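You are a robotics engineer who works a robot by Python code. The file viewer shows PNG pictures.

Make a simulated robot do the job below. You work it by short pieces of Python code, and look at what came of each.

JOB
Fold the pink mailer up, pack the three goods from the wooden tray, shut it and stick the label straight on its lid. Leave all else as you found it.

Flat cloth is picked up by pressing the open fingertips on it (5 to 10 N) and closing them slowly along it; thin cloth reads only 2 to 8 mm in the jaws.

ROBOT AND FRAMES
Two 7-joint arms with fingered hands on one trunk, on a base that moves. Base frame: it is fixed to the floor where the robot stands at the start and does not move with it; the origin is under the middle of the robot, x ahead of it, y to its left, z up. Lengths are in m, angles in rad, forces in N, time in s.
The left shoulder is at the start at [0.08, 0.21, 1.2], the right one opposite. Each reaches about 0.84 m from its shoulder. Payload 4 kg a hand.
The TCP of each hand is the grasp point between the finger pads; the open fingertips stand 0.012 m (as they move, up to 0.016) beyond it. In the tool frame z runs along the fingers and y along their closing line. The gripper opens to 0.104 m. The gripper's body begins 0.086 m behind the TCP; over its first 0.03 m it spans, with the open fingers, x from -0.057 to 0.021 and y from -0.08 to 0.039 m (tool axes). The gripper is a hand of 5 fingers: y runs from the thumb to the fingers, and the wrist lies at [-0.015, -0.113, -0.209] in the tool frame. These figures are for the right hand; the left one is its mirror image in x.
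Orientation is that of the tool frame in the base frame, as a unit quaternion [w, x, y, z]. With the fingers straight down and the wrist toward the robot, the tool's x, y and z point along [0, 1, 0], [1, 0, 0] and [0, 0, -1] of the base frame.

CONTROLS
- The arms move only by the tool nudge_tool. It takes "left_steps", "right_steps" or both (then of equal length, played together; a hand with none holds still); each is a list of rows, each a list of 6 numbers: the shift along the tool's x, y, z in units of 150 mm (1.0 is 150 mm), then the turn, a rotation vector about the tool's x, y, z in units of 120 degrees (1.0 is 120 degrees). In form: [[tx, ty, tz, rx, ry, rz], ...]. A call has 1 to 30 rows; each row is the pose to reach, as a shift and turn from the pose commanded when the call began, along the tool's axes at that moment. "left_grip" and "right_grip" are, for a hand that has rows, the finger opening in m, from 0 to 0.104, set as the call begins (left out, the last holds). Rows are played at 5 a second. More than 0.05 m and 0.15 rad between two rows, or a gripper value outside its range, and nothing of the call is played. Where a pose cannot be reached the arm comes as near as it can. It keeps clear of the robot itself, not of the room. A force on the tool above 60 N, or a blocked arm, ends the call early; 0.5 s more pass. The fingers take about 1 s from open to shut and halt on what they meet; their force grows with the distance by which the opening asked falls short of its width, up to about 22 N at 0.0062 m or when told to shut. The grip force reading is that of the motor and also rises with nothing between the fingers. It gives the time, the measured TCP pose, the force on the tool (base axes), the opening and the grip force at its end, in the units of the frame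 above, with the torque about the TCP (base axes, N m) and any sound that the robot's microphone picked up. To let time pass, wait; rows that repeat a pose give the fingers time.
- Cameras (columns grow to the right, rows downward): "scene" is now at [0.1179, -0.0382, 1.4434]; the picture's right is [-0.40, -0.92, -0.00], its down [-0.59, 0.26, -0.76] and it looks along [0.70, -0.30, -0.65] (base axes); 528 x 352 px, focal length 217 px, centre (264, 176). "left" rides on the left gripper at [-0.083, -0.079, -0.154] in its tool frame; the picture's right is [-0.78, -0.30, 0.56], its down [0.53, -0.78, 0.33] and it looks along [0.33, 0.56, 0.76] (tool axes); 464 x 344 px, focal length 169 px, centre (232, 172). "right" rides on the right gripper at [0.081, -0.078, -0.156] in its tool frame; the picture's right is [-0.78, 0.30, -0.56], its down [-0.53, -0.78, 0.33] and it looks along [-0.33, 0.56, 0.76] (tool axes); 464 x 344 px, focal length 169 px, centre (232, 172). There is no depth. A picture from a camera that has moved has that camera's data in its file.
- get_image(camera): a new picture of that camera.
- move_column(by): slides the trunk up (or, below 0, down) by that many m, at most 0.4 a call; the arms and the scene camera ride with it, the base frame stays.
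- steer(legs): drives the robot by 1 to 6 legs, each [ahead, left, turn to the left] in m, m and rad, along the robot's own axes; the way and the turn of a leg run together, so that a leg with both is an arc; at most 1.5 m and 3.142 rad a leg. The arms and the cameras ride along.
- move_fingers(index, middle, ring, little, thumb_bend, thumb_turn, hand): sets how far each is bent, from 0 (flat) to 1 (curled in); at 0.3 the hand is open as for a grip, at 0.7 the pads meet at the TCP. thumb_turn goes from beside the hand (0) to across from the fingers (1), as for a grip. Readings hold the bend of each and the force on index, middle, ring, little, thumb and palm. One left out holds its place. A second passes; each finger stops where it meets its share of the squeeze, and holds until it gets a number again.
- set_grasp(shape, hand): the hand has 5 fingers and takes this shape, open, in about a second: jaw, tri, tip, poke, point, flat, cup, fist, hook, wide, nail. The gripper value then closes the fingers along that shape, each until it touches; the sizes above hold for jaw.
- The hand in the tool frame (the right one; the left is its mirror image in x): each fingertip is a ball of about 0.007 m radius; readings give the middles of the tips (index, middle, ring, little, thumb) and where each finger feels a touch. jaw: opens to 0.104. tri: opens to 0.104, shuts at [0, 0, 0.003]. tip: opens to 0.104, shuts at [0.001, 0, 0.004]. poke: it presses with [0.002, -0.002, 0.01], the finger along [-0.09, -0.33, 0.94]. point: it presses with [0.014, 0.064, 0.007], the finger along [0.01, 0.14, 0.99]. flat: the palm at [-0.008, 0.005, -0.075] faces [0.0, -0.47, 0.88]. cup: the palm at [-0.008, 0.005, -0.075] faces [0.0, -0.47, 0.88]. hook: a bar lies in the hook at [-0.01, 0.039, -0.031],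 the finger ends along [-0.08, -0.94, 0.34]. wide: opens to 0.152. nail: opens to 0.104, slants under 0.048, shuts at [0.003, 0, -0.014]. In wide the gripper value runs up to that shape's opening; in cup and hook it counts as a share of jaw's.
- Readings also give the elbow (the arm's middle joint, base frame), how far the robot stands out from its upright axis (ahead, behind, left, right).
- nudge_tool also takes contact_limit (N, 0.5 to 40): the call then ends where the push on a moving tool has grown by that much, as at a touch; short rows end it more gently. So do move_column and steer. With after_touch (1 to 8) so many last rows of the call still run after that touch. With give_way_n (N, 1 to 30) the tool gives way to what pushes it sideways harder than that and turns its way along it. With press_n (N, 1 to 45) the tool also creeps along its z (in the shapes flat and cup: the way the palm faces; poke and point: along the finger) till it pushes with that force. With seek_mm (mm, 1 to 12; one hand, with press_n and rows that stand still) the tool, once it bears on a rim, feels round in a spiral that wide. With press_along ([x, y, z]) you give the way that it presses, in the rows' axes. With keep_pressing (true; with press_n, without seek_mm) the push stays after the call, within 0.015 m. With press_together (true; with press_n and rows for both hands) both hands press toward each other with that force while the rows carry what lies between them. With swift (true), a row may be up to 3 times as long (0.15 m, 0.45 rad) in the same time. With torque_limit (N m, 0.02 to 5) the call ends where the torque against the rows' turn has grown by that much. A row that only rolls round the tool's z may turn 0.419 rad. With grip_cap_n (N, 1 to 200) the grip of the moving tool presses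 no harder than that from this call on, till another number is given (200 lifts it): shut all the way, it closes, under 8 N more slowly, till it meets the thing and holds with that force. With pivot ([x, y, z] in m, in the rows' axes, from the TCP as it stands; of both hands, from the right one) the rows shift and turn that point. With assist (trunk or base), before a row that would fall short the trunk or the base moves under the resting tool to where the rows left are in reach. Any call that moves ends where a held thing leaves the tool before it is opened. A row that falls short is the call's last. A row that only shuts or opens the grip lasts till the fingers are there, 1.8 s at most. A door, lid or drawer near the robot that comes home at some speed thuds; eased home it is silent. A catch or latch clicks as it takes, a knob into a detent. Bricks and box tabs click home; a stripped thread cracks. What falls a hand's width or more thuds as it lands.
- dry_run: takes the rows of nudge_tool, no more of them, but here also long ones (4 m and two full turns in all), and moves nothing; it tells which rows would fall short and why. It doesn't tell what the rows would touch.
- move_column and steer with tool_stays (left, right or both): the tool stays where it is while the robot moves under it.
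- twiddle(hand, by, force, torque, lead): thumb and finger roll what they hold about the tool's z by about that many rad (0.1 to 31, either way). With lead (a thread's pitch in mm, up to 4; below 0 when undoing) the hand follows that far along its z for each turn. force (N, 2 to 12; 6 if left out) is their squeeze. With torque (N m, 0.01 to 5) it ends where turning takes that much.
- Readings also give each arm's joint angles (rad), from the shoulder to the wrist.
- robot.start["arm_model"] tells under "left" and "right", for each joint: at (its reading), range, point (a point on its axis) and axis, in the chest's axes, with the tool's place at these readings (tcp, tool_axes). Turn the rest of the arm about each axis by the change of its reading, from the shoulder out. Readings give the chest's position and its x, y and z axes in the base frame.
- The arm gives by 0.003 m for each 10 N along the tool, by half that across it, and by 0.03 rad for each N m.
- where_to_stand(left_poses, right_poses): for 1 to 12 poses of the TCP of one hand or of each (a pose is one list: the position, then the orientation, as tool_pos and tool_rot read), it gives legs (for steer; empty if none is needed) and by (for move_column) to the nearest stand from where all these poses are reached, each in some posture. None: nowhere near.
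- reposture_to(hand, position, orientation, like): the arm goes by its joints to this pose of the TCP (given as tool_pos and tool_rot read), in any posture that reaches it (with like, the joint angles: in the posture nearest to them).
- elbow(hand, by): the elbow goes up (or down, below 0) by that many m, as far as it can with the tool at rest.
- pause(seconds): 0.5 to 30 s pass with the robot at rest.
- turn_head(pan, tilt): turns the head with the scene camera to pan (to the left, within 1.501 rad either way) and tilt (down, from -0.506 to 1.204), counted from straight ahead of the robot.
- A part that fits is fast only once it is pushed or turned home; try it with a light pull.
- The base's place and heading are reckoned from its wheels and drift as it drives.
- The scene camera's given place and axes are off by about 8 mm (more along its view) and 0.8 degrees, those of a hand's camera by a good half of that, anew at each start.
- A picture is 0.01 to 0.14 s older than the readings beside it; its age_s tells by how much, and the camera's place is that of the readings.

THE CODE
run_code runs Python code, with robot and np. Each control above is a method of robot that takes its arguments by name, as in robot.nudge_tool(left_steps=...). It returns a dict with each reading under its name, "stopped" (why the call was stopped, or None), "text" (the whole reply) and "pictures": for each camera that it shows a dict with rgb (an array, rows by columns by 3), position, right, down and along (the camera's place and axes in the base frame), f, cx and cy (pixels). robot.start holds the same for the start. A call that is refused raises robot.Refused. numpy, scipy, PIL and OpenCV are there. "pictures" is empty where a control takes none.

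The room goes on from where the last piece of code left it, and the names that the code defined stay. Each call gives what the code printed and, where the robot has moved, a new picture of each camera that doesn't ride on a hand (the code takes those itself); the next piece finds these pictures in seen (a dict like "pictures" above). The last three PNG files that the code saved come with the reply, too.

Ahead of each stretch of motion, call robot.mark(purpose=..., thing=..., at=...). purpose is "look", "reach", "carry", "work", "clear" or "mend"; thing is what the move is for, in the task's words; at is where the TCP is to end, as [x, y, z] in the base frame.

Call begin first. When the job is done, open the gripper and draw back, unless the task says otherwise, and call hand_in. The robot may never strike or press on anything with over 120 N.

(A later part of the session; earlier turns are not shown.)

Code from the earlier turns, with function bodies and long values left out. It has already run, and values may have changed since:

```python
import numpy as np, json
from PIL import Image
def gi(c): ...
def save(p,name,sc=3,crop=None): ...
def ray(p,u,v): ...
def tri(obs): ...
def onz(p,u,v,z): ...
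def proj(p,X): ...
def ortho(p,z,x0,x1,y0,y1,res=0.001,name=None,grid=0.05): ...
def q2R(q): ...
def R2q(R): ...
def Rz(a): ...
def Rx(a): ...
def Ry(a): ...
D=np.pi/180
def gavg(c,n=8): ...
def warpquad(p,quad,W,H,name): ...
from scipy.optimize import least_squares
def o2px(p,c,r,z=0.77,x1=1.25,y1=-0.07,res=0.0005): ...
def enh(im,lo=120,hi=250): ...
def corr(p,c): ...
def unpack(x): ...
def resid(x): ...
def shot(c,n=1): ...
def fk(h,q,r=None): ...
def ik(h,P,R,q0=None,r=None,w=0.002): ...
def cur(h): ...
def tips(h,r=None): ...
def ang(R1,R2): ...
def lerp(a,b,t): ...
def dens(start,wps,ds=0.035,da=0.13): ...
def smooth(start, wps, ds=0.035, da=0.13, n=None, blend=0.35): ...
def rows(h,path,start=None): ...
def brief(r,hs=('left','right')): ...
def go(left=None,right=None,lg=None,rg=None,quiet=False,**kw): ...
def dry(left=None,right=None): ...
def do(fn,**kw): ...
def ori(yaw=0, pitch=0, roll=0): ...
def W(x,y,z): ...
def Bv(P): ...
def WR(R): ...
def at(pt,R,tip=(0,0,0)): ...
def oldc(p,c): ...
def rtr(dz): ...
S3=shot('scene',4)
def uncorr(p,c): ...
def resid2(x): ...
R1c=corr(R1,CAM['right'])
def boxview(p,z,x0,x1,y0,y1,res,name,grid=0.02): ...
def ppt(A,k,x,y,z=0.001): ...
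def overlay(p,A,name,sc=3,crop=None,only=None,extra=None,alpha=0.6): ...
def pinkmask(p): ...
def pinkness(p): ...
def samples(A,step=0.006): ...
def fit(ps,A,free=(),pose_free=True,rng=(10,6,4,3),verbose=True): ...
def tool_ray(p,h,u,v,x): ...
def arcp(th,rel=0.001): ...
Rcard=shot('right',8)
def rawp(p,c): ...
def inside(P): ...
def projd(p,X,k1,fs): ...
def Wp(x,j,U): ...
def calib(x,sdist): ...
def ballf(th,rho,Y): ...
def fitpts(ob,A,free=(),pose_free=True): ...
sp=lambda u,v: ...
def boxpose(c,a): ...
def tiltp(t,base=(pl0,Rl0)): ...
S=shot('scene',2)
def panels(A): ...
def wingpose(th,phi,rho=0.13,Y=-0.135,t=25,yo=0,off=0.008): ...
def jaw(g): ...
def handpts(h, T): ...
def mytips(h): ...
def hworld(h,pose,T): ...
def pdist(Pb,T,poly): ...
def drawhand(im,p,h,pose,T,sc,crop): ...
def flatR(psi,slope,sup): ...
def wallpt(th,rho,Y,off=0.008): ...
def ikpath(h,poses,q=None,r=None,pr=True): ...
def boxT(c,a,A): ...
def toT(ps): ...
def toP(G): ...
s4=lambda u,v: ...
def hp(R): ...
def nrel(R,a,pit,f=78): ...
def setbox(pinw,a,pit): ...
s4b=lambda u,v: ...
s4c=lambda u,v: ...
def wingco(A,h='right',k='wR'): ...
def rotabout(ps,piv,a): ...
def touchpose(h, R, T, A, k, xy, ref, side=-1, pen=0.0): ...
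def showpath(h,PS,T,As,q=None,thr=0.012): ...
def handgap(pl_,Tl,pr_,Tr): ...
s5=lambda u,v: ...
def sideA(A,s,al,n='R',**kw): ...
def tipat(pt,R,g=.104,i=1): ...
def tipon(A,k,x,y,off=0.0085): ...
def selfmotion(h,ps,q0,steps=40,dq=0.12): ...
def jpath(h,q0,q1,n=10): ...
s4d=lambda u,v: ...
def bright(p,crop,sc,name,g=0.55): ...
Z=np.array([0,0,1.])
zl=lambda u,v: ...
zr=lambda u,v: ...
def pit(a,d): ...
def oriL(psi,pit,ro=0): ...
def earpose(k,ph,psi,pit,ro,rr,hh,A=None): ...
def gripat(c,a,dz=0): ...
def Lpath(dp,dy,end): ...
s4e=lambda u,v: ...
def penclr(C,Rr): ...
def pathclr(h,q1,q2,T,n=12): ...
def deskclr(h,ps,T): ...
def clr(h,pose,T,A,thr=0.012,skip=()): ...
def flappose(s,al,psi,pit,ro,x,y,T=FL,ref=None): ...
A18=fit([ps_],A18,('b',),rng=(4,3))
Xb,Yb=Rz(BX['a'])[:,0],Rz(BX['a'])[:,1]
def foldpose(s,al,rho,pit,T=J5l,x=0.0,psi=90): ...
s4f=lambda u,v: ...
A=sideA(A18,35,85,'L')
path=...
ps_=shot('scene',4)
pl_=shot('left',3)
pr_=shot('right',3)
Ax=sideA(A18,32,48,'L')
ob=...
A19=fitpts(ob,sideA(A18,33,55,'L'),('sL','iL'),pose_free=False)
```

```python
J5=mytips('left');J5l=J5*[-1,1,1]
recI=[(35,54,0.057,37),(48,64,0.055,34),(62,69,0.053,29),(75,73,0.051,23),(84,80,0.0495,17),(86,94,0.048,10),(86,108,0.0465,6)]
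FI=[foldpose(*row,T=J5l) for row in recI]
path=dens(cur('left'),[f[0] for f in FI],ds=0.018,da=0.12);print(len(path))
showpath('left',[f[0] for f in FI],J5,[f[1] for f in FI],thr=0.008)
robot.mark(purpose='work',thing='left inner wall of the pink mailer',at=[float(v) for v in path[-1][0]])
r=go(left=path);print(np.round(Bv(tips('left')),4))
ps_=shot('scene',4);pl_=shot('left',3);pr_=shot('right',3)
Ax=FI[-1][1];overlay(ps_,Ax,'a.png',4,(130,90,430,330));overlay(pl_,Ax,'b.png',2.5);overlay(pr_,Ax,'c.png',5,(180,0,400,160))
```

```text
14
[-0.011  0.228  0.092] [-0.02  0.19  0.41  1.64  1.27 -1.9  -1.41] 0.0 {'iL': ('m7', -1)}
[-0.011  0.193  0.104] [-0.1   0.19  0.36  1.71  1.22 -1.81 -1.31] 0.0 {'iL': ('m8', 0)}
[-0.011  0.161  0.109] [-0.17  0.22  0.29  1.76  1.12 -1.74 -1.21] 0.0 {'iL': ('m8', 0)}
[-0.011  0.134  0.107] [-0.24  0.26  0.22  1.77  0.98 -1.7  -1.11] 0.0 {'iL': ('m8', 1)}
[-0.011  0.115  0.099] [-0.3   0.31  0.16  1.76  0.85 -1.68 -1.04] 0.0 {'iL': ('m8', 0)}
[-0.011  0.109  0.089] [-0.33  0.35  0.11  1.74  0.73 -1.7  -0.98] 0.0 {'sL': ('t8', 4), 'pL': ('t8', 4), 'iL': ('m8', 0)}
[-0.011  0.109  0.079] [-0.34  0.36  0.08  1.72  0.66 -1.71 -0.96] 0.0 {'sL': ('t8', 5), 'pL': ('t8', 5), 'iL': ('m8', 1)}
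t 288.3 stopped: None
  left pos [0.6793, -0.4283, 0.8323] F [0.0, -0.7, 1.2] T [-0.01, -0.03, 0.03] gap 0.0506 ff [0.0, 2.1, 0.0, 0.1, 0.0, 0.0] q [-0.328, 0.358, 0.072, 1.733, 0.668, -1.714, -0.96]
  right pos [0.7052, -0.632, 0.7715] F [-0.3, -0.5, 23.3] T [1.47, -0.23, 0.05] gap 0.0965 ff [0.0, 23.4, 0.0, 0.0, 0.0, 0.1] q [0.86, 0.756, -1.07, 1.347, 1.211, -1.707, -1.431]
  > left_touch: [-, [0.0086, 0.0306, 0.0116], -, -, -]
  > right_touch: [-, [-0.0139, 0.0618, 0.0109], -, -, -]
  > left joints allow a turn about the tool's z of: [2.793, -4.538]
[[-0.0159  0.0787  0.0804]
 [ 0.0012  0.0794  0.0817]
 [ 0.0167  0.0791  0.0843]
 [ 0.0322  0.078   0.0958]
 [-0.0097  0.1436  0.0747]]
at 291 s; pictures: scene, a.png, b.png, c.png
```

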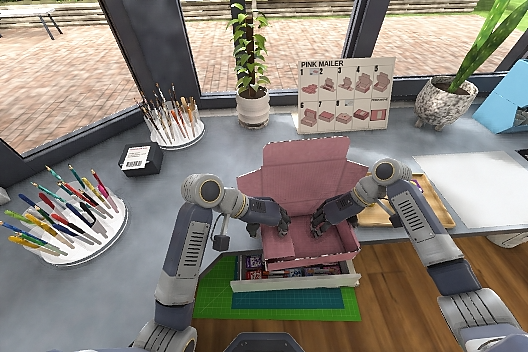

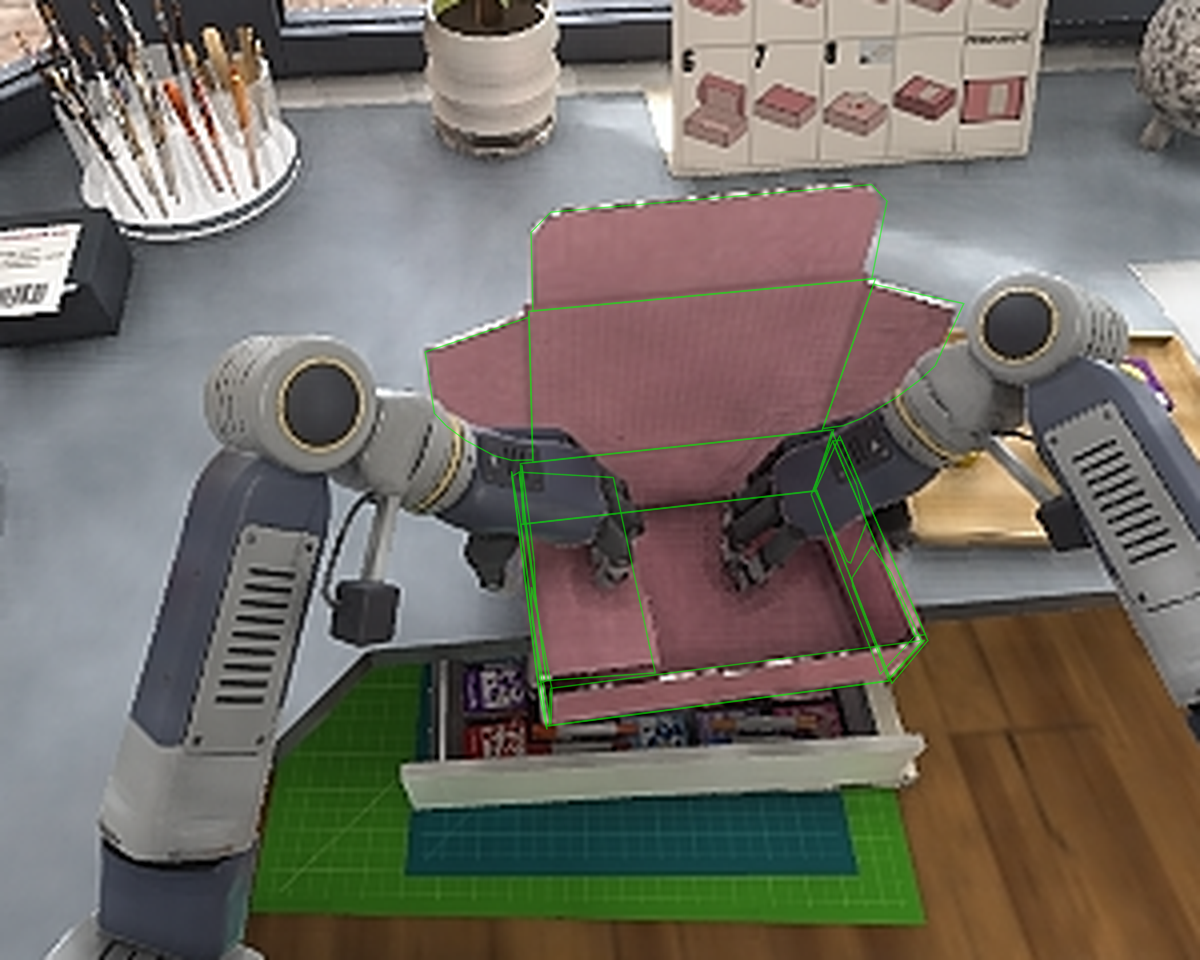

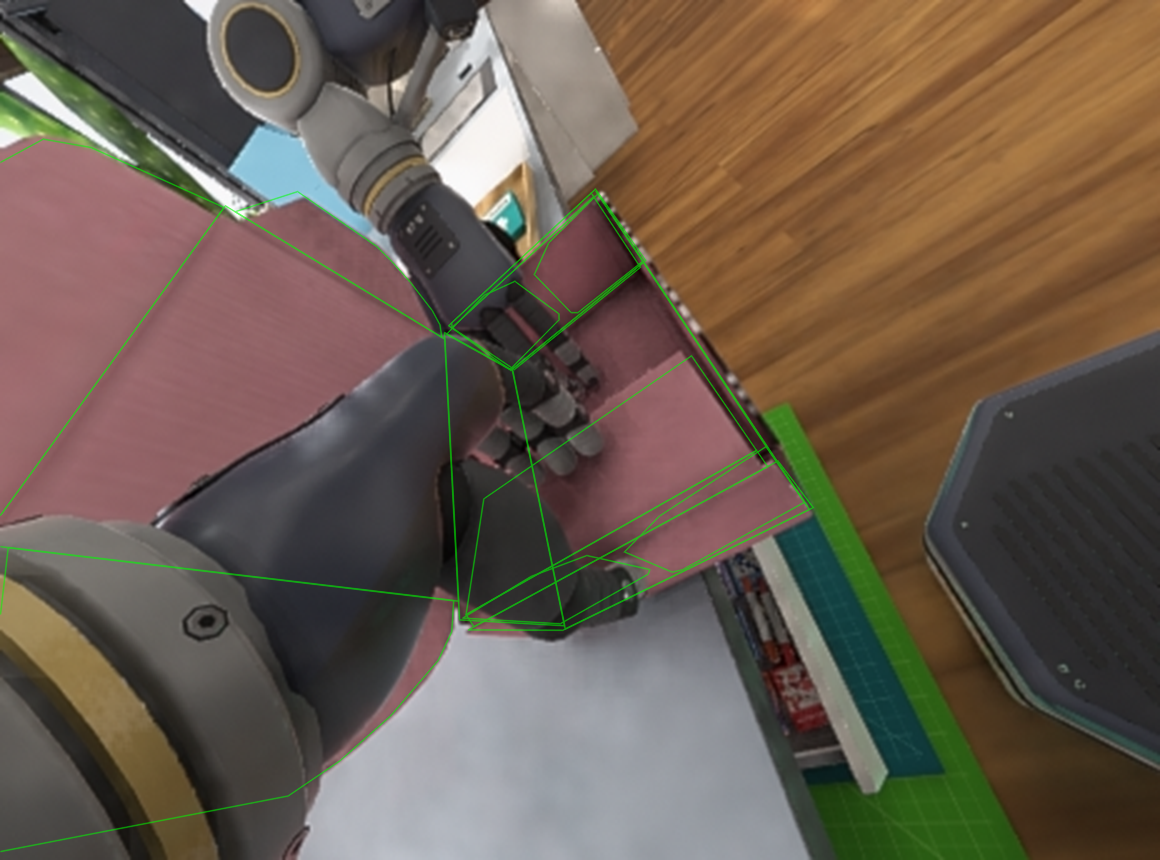

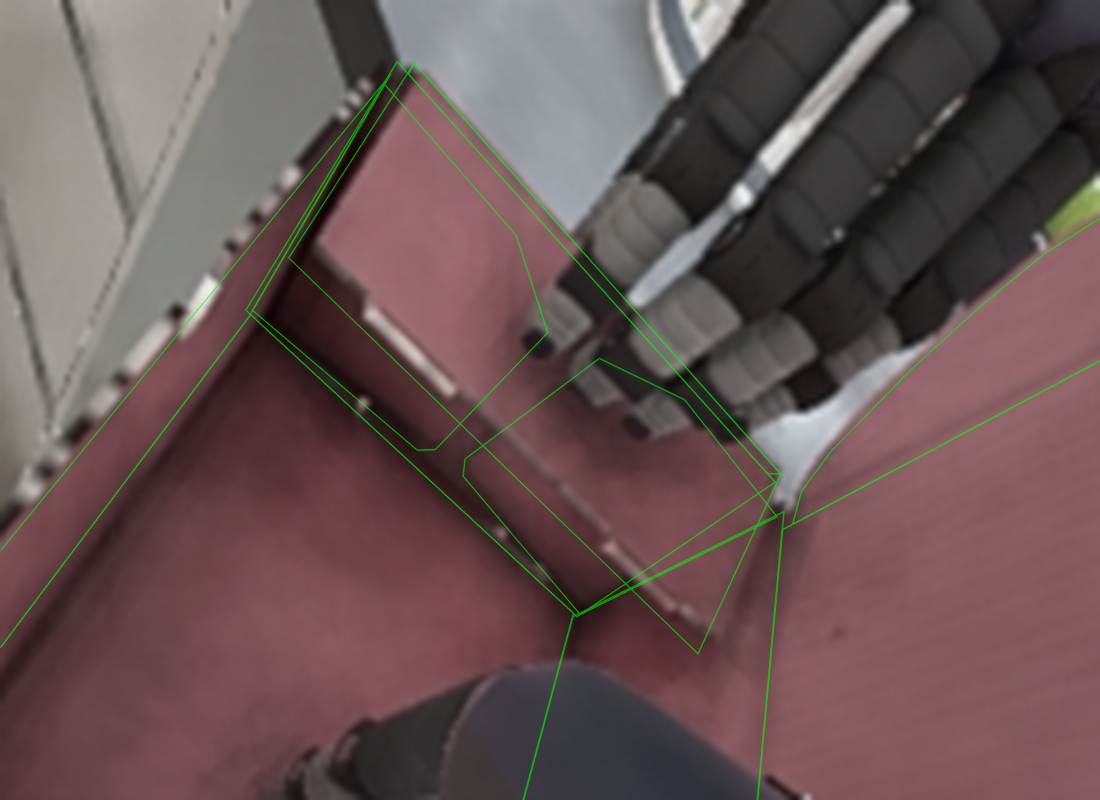

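```python
recI=[(87,122,0.046,4),(88,136,0.046,3),(89,149,0.048,2)]
FI=[foldpose(*row,T=J5l) for row in recI];endp=at((0.0,0.0915,0.031),oriL(90,2),J5l[1])
path=[f[0] for f in FI]+[endp];print([np.round(Bv(p[0]),3) for p in path],clr('left',endp,J5,sideA(A18,89,160,'L'),0.012))
r=go(left=path);print(np.round(Bv(tips('left')),4))
if not r['stopped'] and abs(r['left_ft_force'][2])<12:
    PL,RL=cur('left')
    r=go(left=[(PL+Yb*0.001,RL)]*4+[(PL+Yb*0.002,RL)]*4+[(PL+Yb*0.003,RL)]*4,lg=0.0);print(np.round(Bv(tips('left')),4),r['left_finger_force'])
ps_=shot('scene',4);pl_=shot('left',3);pr_=shot('right',3)
Ax=sideA(A18,90,180,'L');save(ps_,'a.png',8,(220,180,370,290));save(pl_,'b.png',2.5);overlay(pr_,Ax,'c.png',5,(180,0,400,160),only=('base','iL'))
```

```text
[array([-0.011,  0.11 ,  0.068]), array([-0.011,  0.114,  0.057]), array([-0.011,  0.118,  0.046]), array([-0.011,  0.124,  0.034])] {'iL': ('i8', 0)}
t 294.1 stopped: None
  left pos [0.6765, -0.4172, 0.7868] F [-0.3, -1.5, 1.5] T [-0.1, -0.01, 0.02] gap 0.0505 ff [0.8, 1.3, 0.0, 0.0, 0.0, 0.1] q [-0.316, 0.29, 0.054, 1.676, 0.614, -1.648, -1.033]
  right pos [0.7049, -0.6319, 0.7715] F [-0.9, 0.6, 22.6] T [1.43, -0.23, 0.08] gap 0.0965 ff [0.1, 23.3, 0.1, 0.1, 0.0, 0.0] q [0.86, 0.756, -1.07, 1.347, 1.211, -1.707, -1.431]
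  > left_touch: [[-0.0064, 0.0269, 0.0061], [0.0112, 0.0269, 0.0054], -, -, -]
  > right_touch: [-, [-0.0138, 0.0617, 0.0114], -, -, -]
  > left joints allow a turn about the tool's z of: [2.793, -4.363]
[[-0.0183  0.0887  0.0326]
 [-0.0011  0.0908  0.0324]
 [ 0.0144  0.0901  0.0367]
 [ 0.03    0.0884  0.0481]
 [-0.012   0.1551  0.0313]]
t 297.2 stopped: None
  left pos [0.6774, -0.4125, 0.785] F [-0.8, -1.7, -0.2] T [0.02, 0.01, -0.07] gap 0.0293 ff [0.7, 0.5, 0.8, 0.5, 0.9, 0.1] q [-0.309, 0.288, 0.058, 1.676, 0.614, -1.655, -1.042]
  right pos [0.7053, -0.6317, 0.7714] F [-0.5, 1.3, 22.7] T [1.37, -0.2, 0.05] gap 0.0965 ff [0.0, 22.2, 0.0, 0.0, 0.1, 0.1] q [0.859, 0.756, -1.07, 1.347, 1.213, -1.707, -1.431]
  > left_mean force: [-0.71, -2.76, 0.11]
  > left_touch: [[-0.0065, 0.0274, 0.0056], [0.0111, 0.0282, 0.0077], [0.0282, 0.0267, 0.0034], [0.0431, 0.0203, -0.0101], [-0.0012, -0.0022, 0.0035]]
  > right_mean force: [-0.75, 0.28, 23.32]
  > right_touch: [-, [-0.0138, 0.0617, 0.0104], -, -, -]
  > left joints allow a turn about the tool's z of: [2.793, -4.363]
[[-0.0171  0.0929  0.031 ]
 [ 0.0001  0.0928  0.0312]
 [ 0.0173  0.095   0.0355]
 [ 0.0323  0.1012  0.0455]
 [-0.0105  0.1361  0.0307]] 15.2
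at 299 s; pictures: scene, a.png, b.png, c.png
```

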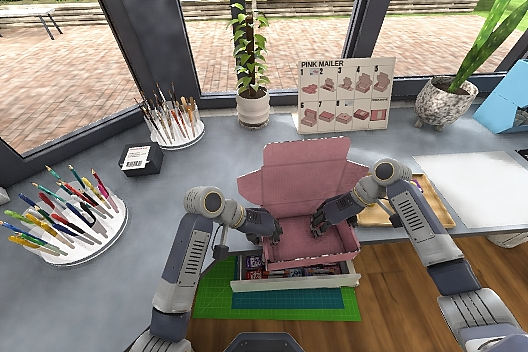

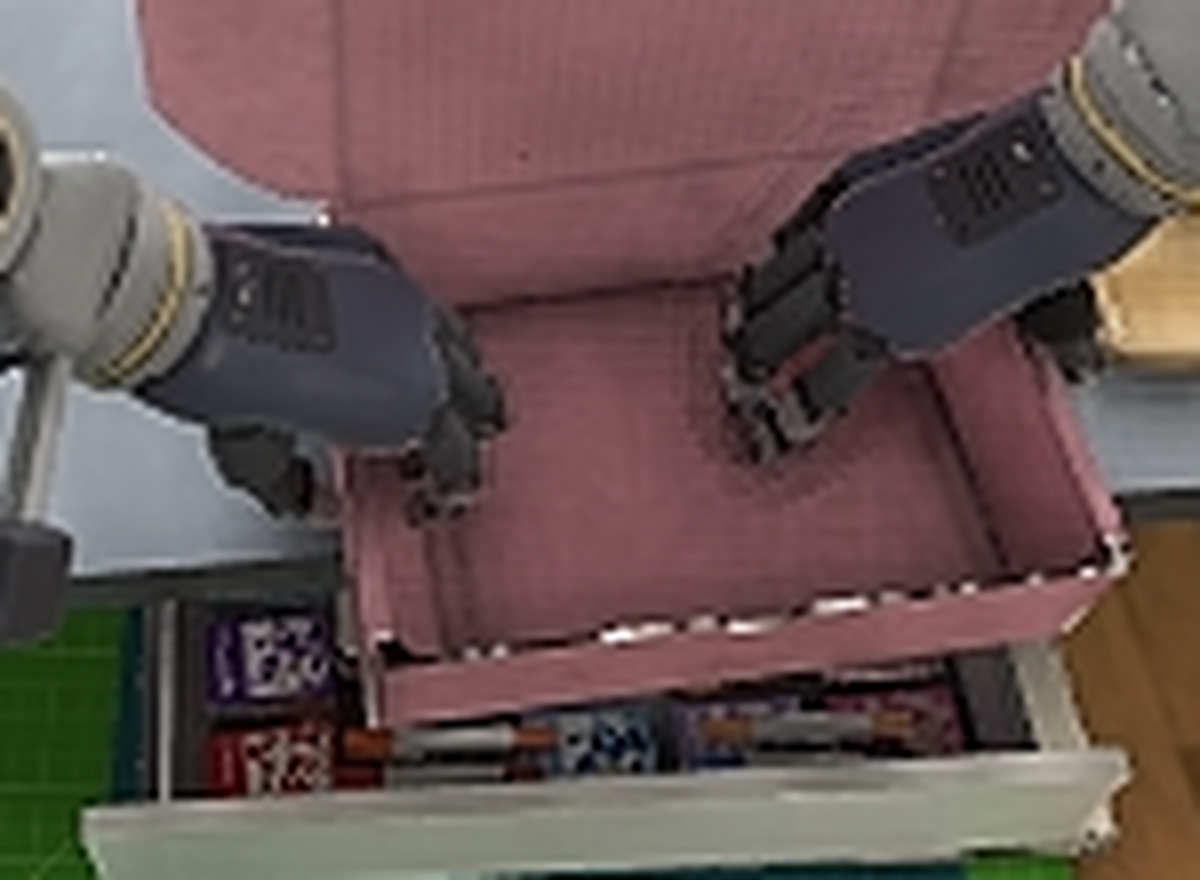

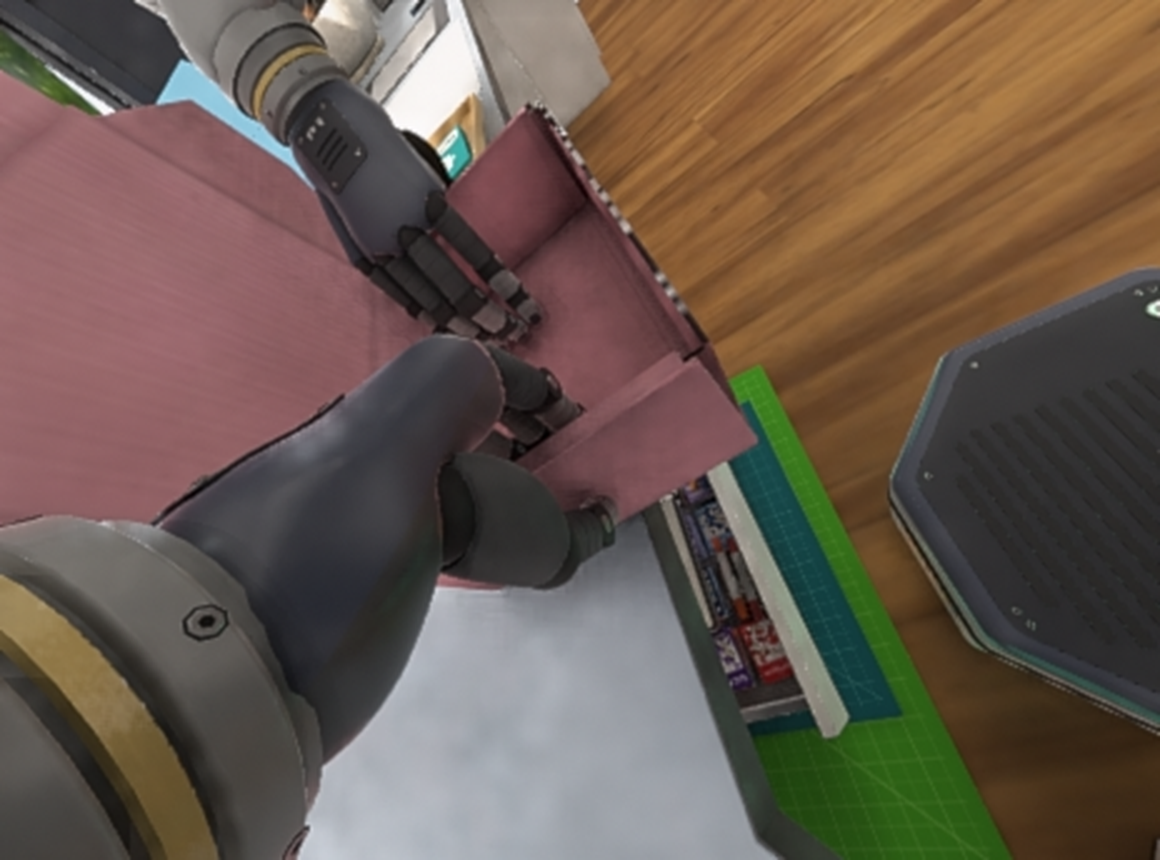

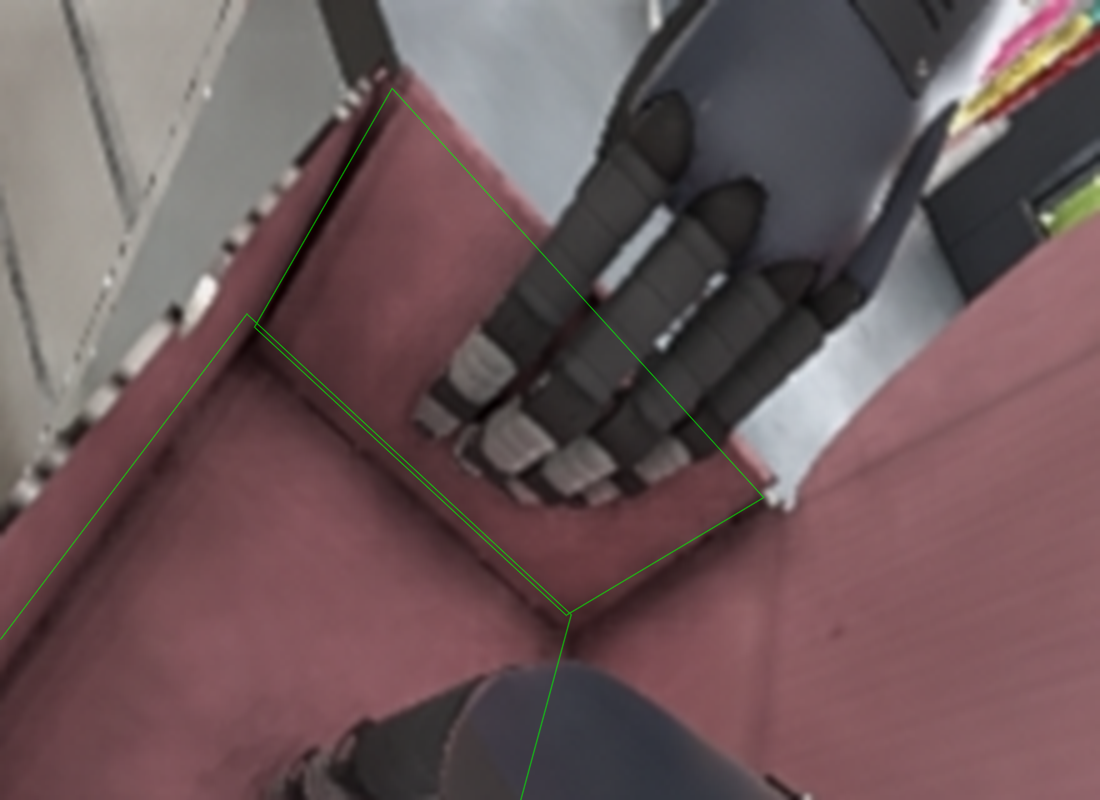

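```python
P0,R0=cur('left');th=W(-0.0105,0.132,0.031)
path=[pit(a,Yb*dy) for a,dy in[(3,0.0005),(6,0.001),(9,0.0015),(12,0.002),(12,0.002),(12,0.002)]]
r=go(left=path)
print(np.round(Bv(tips('left')),4));print(r['left_bend'],r['left_finger_force'])
pr_=shot('right',3);overlay(pr_,Ax,'c.png',5,(180,0,400,160),only=('base','iL'))
```

```text
t 300.4 stopped: None
  left pos [0.6761, -0.4062, 0.7833] F [0.3, 6.0, 0.1] T [0.03, -0.02, -0.05] gap 0.0164 ff [5.5, 0.9, 0.8, 0.8, 13.8, 0.0] q [-0.251, 0.201, 0.131, 1.67, 0.822, -1.581, -1.183]
  right pos [0.7051, -0.6316, 0.7715] F [-2.0, -1.0, 22.7] T [1.4, -0.23, 0.12] gap 0.0926 ff [0.0, 22.7, 0.1, 0.1, 0.6, 0.0] q [0.86, 0.756, -1.072, 1.347, 1.211, -1.709, -1.431]
  > left_mean force: [-0.06, 5.55, -0.11]
  > left_touch: [[-0.0058, 0.0159, 0.0019], [0.0098, 0.0158, 0.0005], [0.0272, 0.0169, -0.0028], [0.0425, 0.019, -0.0134], [0.0007, 0.0047, 0.0024]]
  > right_mean force: [-1.76, -1.15, 22.7]
  > right_touch: [-, [-0.0152, 0.0609, 0.0113], -, -, [0.0033, -0.0345, -0.0538]]
  > left joints allow a turn about the tool's z of: [2.793, -2.618]
[[-0.017   0.1119  0.0337]
 [-0.0013  0.1116  0.0345]
 [ 0.0151  0.111   0.0378]
 [ 0.0302  0.1131  0.0487]
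 [-0.0121  0.1329  0.0308]]
[0.6, 0.59, 0.59, 0.59, 0.75, 1.0] 21.8
at 301 s; pictures: scene, c.png
```

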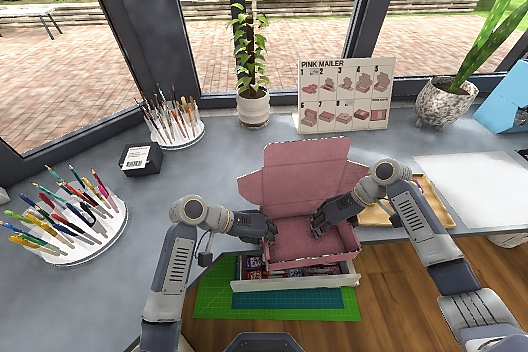

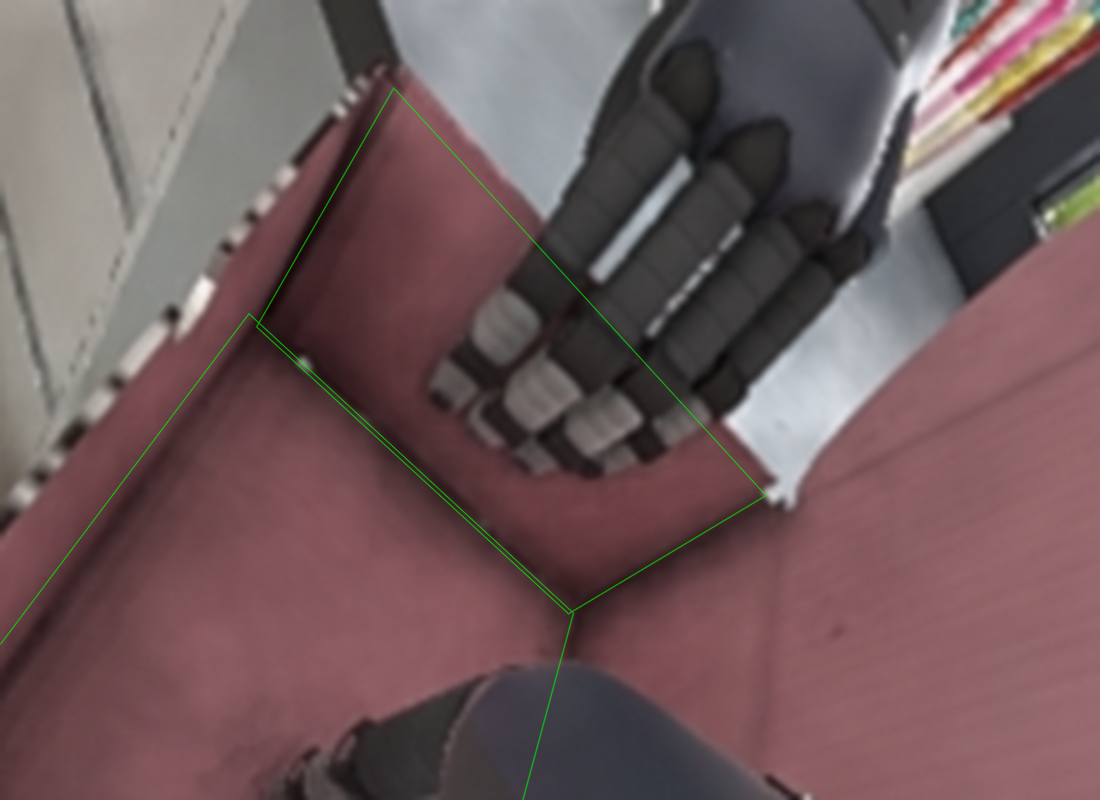

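```python
P0,R0=cur('left');th=tips('left')[4]
path=[pit(a,-Z*dz+Yb*dy) for a,dz,dy in[(-4,0.001,0.002),(-8,0.002,0.004),(-12,0.004,0.005),(-15,0.007,0.005),(-17,0.010,0.005),(-17,0.010,0.005),(-17,0.010,0.005)]]
r=go(left=path)
print(np.round(Bv(tips('left')),4));print(r['left_bend'],r['left_finger_force'])
pr_=shot('right',3);overlay(pr_,Ax,'c.png',5,(180,0,400,160),only=('base',))
```

```text
t 304.6 stopped: None
  left pos [0.6774, -0.4058, 0.785] F [-4.1, 4.5, 17.3] T [-0.18, -0.03, -0.11] gap 0.0137 ff [9.9, 4.0, 2.1, 0.4, 20.6, 0.1] q [-0.312, 0.309, 0.028, 1.676, 0.543, -1.689, -1.016]
  right pos [0.7032, -0.6328, 0.7708] F [0.3, -1.8, 23.0] T [1.37, -0.21, -0.08] gap 0.0969 ff [0.1, 22.4, 0.0, 0.0, 0.0, 0.0] q [0.86, 0.756, -1.072, 1.346, 1.208, -1.705, -1.429]
  > left_mean force: [-3.78, 3.56, 16.78]
  > left_touch: [[-0.006, 0.0159, 0.0033], [0.0108, 0.0154, 0.002], [0.0279, 0.0157, -0.001], [0.042, 0.0153, -0.0123], [-0.0006, 0.0077, 0.0023]]
  > right_mean force: [0.5, -2.43, 22.43]
  > right_touch: [-, [-0.0146, 0.0617, 0.0113], -, -, -]
  > left joints allow a turn about the tool's z of: [2.793, -4.363]
  > heard: click, click
[[-0.0166  0.1135  0.0302]
 [ 0.0007  0.113   0.031 ]
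 [ 0.0178  0.112   0.0338]
 [ 0.0317  0.1123  0.0449]
 [-0.0109  0.1322  0.0306]]
[0.61, 0.6, 0.6, 0.61, 0.7, 1.0] 22.1
at 305 s; pictures: scene, c.png
```

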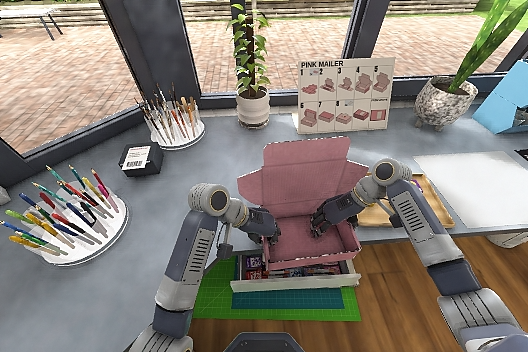

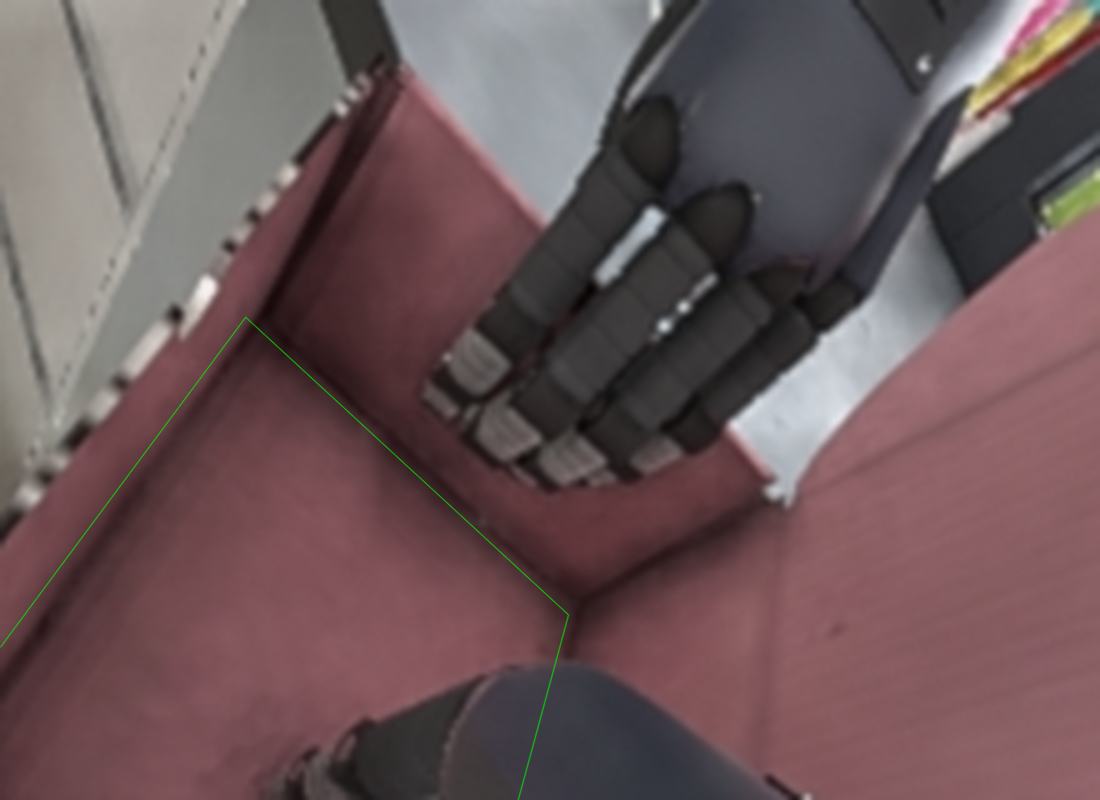

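```python
pics={k:v for k,v in globals().items() if isinstance(v,dict) and 'rgb' in v}
for k,p in pics.items():
    u=proj(p,np.array([0.82,-0.88,0.77]));d=(np.array([0.82,-0.88,0.77])-p['position'])@p['along']
    print(k,p['rgb'].shape[:2],np.round(p['position'],3),np.round(u),round(d,2))
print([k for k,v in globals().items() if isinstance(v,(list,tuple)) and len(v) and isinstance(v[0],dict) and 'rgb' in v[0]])
Image.fromarray(Rcard if isinstance(Rcard,np.ndarray) else Rcard['rgb']).save('a.png')
```

```text
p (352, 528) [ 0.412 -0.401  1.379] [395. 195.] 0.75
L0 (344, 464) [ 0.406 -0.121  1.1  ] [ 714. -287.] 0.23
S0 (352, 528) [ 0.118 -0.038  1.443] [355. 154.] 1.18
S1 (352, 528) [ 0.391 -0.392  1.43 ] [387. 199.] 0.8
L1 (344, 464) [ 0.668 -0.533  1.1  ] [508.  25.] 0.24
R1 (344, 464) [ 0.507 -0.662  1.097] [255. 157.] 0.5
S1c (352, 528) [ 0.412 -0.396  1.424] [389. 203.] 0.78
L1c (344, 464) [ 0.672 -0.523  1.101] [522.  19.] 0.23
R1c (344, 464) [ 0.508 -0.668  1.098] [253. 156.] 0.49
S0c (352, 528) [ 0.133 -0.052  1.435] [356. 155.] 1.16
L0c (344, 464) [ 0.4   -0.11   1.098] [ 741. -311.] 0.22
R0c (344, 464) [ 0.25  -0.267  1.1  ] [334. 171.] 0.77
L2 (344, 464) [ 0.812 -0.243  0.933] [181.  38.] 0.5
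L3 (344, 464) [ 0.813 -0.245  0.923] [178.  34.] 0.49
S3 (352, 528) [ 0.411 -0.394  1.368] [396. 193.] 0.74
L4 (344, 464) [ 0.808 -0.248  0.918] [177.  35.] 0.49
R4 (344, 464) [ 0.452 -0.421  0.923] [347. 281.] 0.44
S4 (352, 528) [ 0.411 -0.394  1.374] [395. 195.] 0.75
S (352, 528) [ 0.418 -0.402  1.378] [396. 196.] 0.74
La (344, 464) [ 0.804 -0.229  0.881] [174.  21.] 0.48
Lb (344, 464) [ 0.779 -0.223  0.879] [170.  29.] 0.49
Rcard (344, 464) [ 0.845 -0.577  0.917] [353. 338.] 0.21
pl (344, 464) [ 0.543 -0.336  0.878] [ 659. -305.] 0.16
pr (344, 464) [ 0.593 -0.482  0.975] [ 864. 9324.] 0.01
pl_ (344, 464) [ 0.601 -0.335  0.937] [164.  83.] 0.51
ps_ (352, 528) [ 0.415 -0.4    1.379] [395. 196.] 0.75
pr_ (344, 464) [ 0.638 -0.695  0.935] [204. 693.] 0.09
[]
at 305 s; pictures: a.png
```

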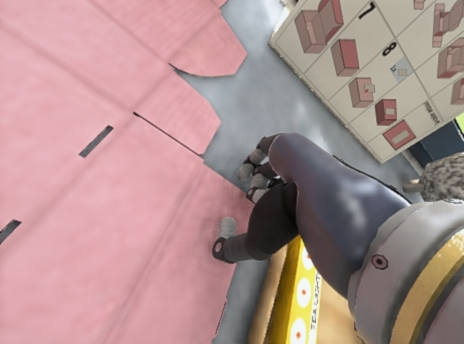

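```python
save(S3,'a.png',12,(340,160,440,235));save(R1c,'b.png',9,(195,100,320,215));save(S,'c.png',12,(340,160,440,235))
```

```text
at 305 s; pictures: a.png, b.png, c.png
```

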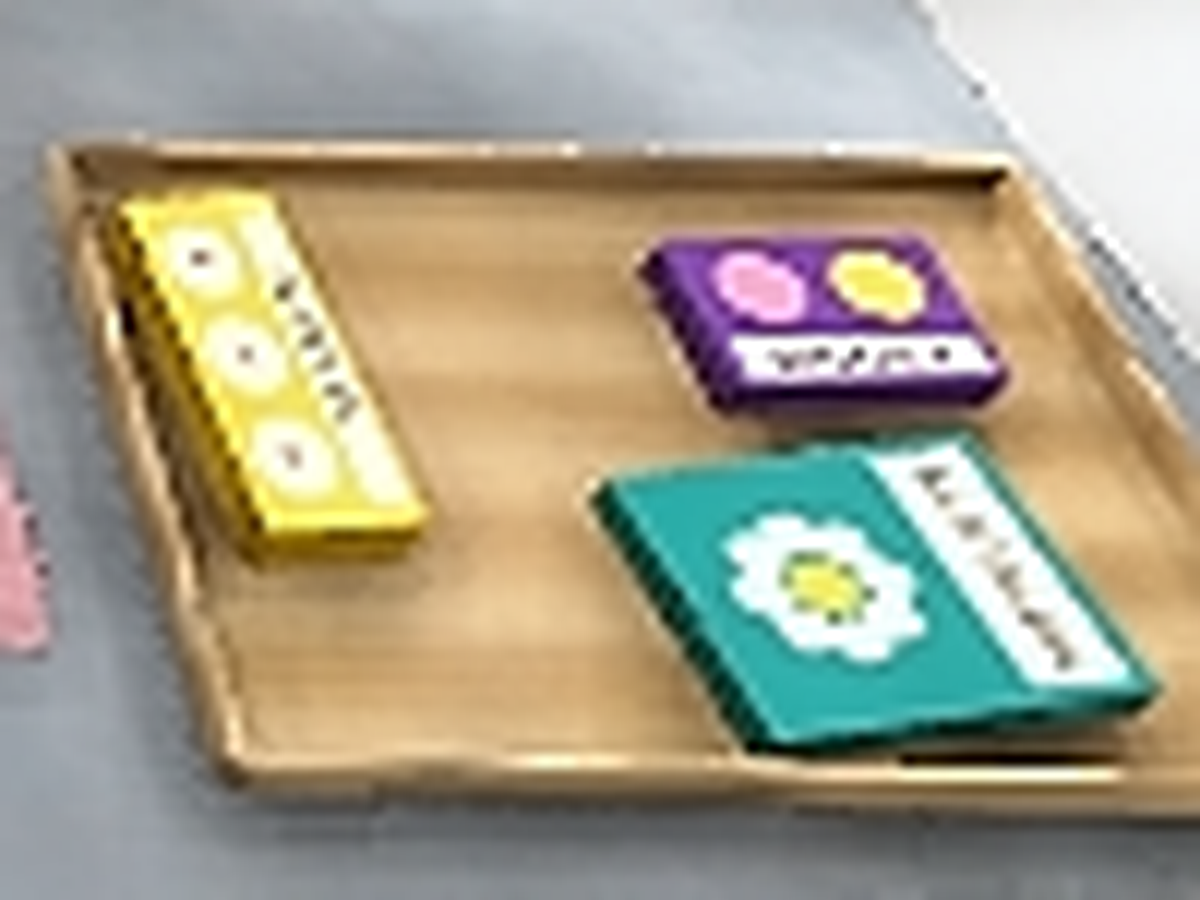

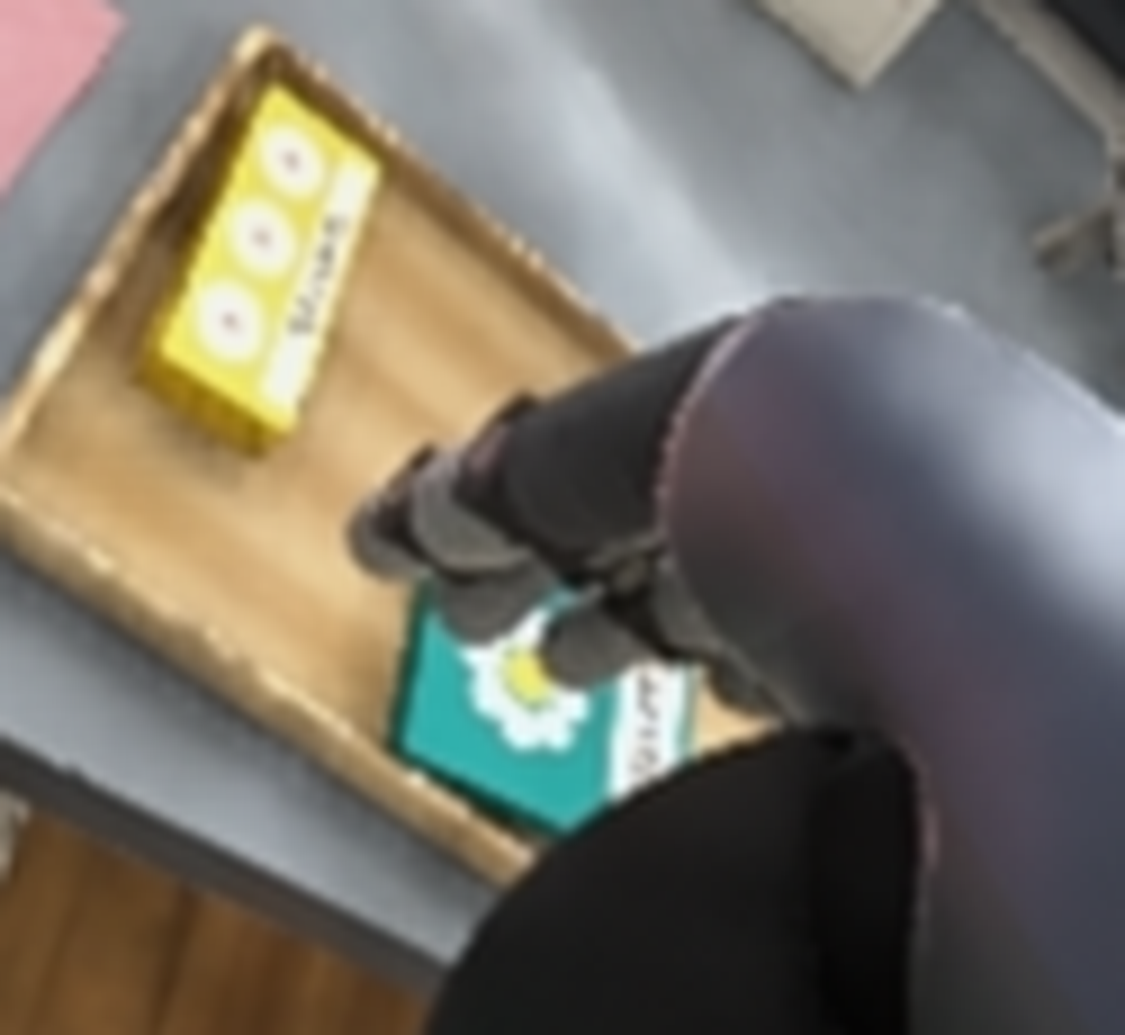

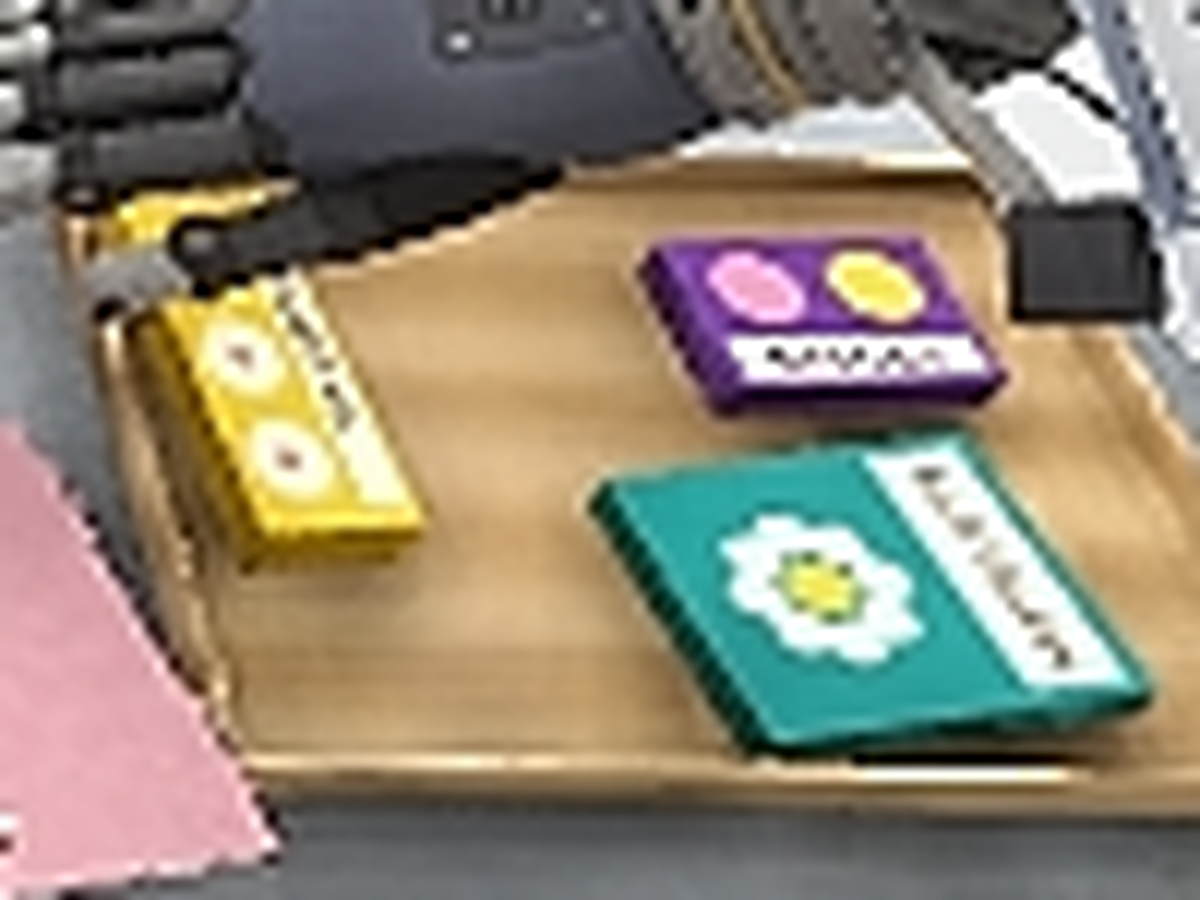

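```python
sg=lambda u,v:np.array([340+u/12,160+v/12]);rg_=lambda u,v:np.array([195+u/9,100+v/9])
def cub(x,c):  # x: cx,cy,yaw,L,Wd,ztop,zbot ; c: (sx,sy,top)
    return np.r_[x[:2]+Rz(x[2])[:2,:2]@np.array([c[0]*x[3]/2,c[1]*x[4]/2]),x[5] if c[2] else x[6]]
def fitcub(ob,x0,zb=0.757,wz=300):
    f=lambda x:np.r_[np.concatenate([proj(p,cub(x,c))-px for p,c,px in ob]),(x[6]-zb)*wz]
    s=least_squares(f,x0,x_scale=[.001,.001,.02,.001,.001,.001,.001]);x=s.x
    print(np.round(x[:2],4),'yaw',round(x[2]/D,1),'size',np.round([x[3],x[4],x[5]-x[6]],4),'top',round(x[5],4),'res',np.round(s.fun,1));return x
obY=[(S3,(1,1,1),sg(116,200)),(S3,(1,-1,1),sg(268,186)),(S3,(-1,-1,1),sg(432,522)),(S3,(-1,1,1),sg(268,538)),(S3,(-1,1,0),sg(252,570)),(S3,(-1,-1,0),sg(412,553)),
     (R1c,(1,1,1),rg_(276,84)),(R1c,(1,-1,1),rg_(388,160)),(R1c,(-1,-1,1),rg_(290,432)),(R1c,(-1,1,1),rg_(158,350)),(R1c,(-1,-1,0),rg_(262,460)),(R1c,(-1,1,0),rg_(135,376))]
GY=fitcub(obY,[0.86,-0.77,0,0.12,0.045,0.78,0.757])
obP=[(S,(1,1,1),sg(660,240)),(S,(1,-1,1),sg(922,234)),(S,(-1,-1,1),sg(1008,378)),(S,(-1,1,1),sg(745,385)),(S,(-1,1,0),sg(718,418)),(S,(-1,-1,0),sg(985,407)),(S,(1,1,0),sg(636,270))]
GP=fitcub(obP,[0.86,-0.95,0,0.055,0.075,0.78,0.757],wz=1e4)
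obT=[(S,(1,1,1),sg(605,480)),(S,(1,-1,1),sg(958,422)),(S,(-1,-1,1),sg(1158,688)),(S,(-1,1,1),sg(780,745)),(S,(1,1,0),sg(588,506)),(R1c,(-1,1,1),rg_(403,748))]
GT=fitcub(obT,[0.76,-0.91,0,0.095,0.095,0.775,0.757],wz=1e4)
print('tray',[np.round(onz(S3,*sg(*p),0.772),3) for p in[(55,148),(1012,155),(235,770),(1100,778)]],np.round(tri([(S3,*sg(55,148)),(R1c,*rg_(257,30))])[0],3))
```

```text
[ 0.8481 -0.7719] yaw -0.5 size [0.123  0.0454 0.0158] top 0.7728 res [ 0.8 -1.1  0.2 -0.6  0.4 -0.8  0.6 -1.3  0.3 -1.2  0.2 -0.7 -0.8 -0.2
 -1.   0.7 -0.6  0.8 -0.5  0.4 -0.6  0.3 -0.8  0.4  0. ]
[ 0.8567 -0.9474] yaw -2.4 size [0.0547 0.0788 0.0149] top 0.7719 res [ 0.1  0.  -0.3 -0.1  0.3 -0.  -0.3  0.1 -0.  -0.1 -0.1  0.1  0.2  0.1
  0. ]
[ 0.7666 -0.9128] yaw 5.1 size [0.0857 0.1095 0.0112] top 0.7682 res [-0.3  0.1 -0.1  0.5  0.2  0.  -0.1  0.4 -0.3 -0.2  0.7 -0.3  0. ]
tray [array([ 0.928, -0.734,  0.772]), array([ 0.901, -1.027,  0.772]), array([ 0.715, -0.71 ,  0.772]), array([ 0.695, -0.928,  0.772])] [ 0.937 -0.74   0.764]
at 305 s; pictures: none, as the robot has not moved
```

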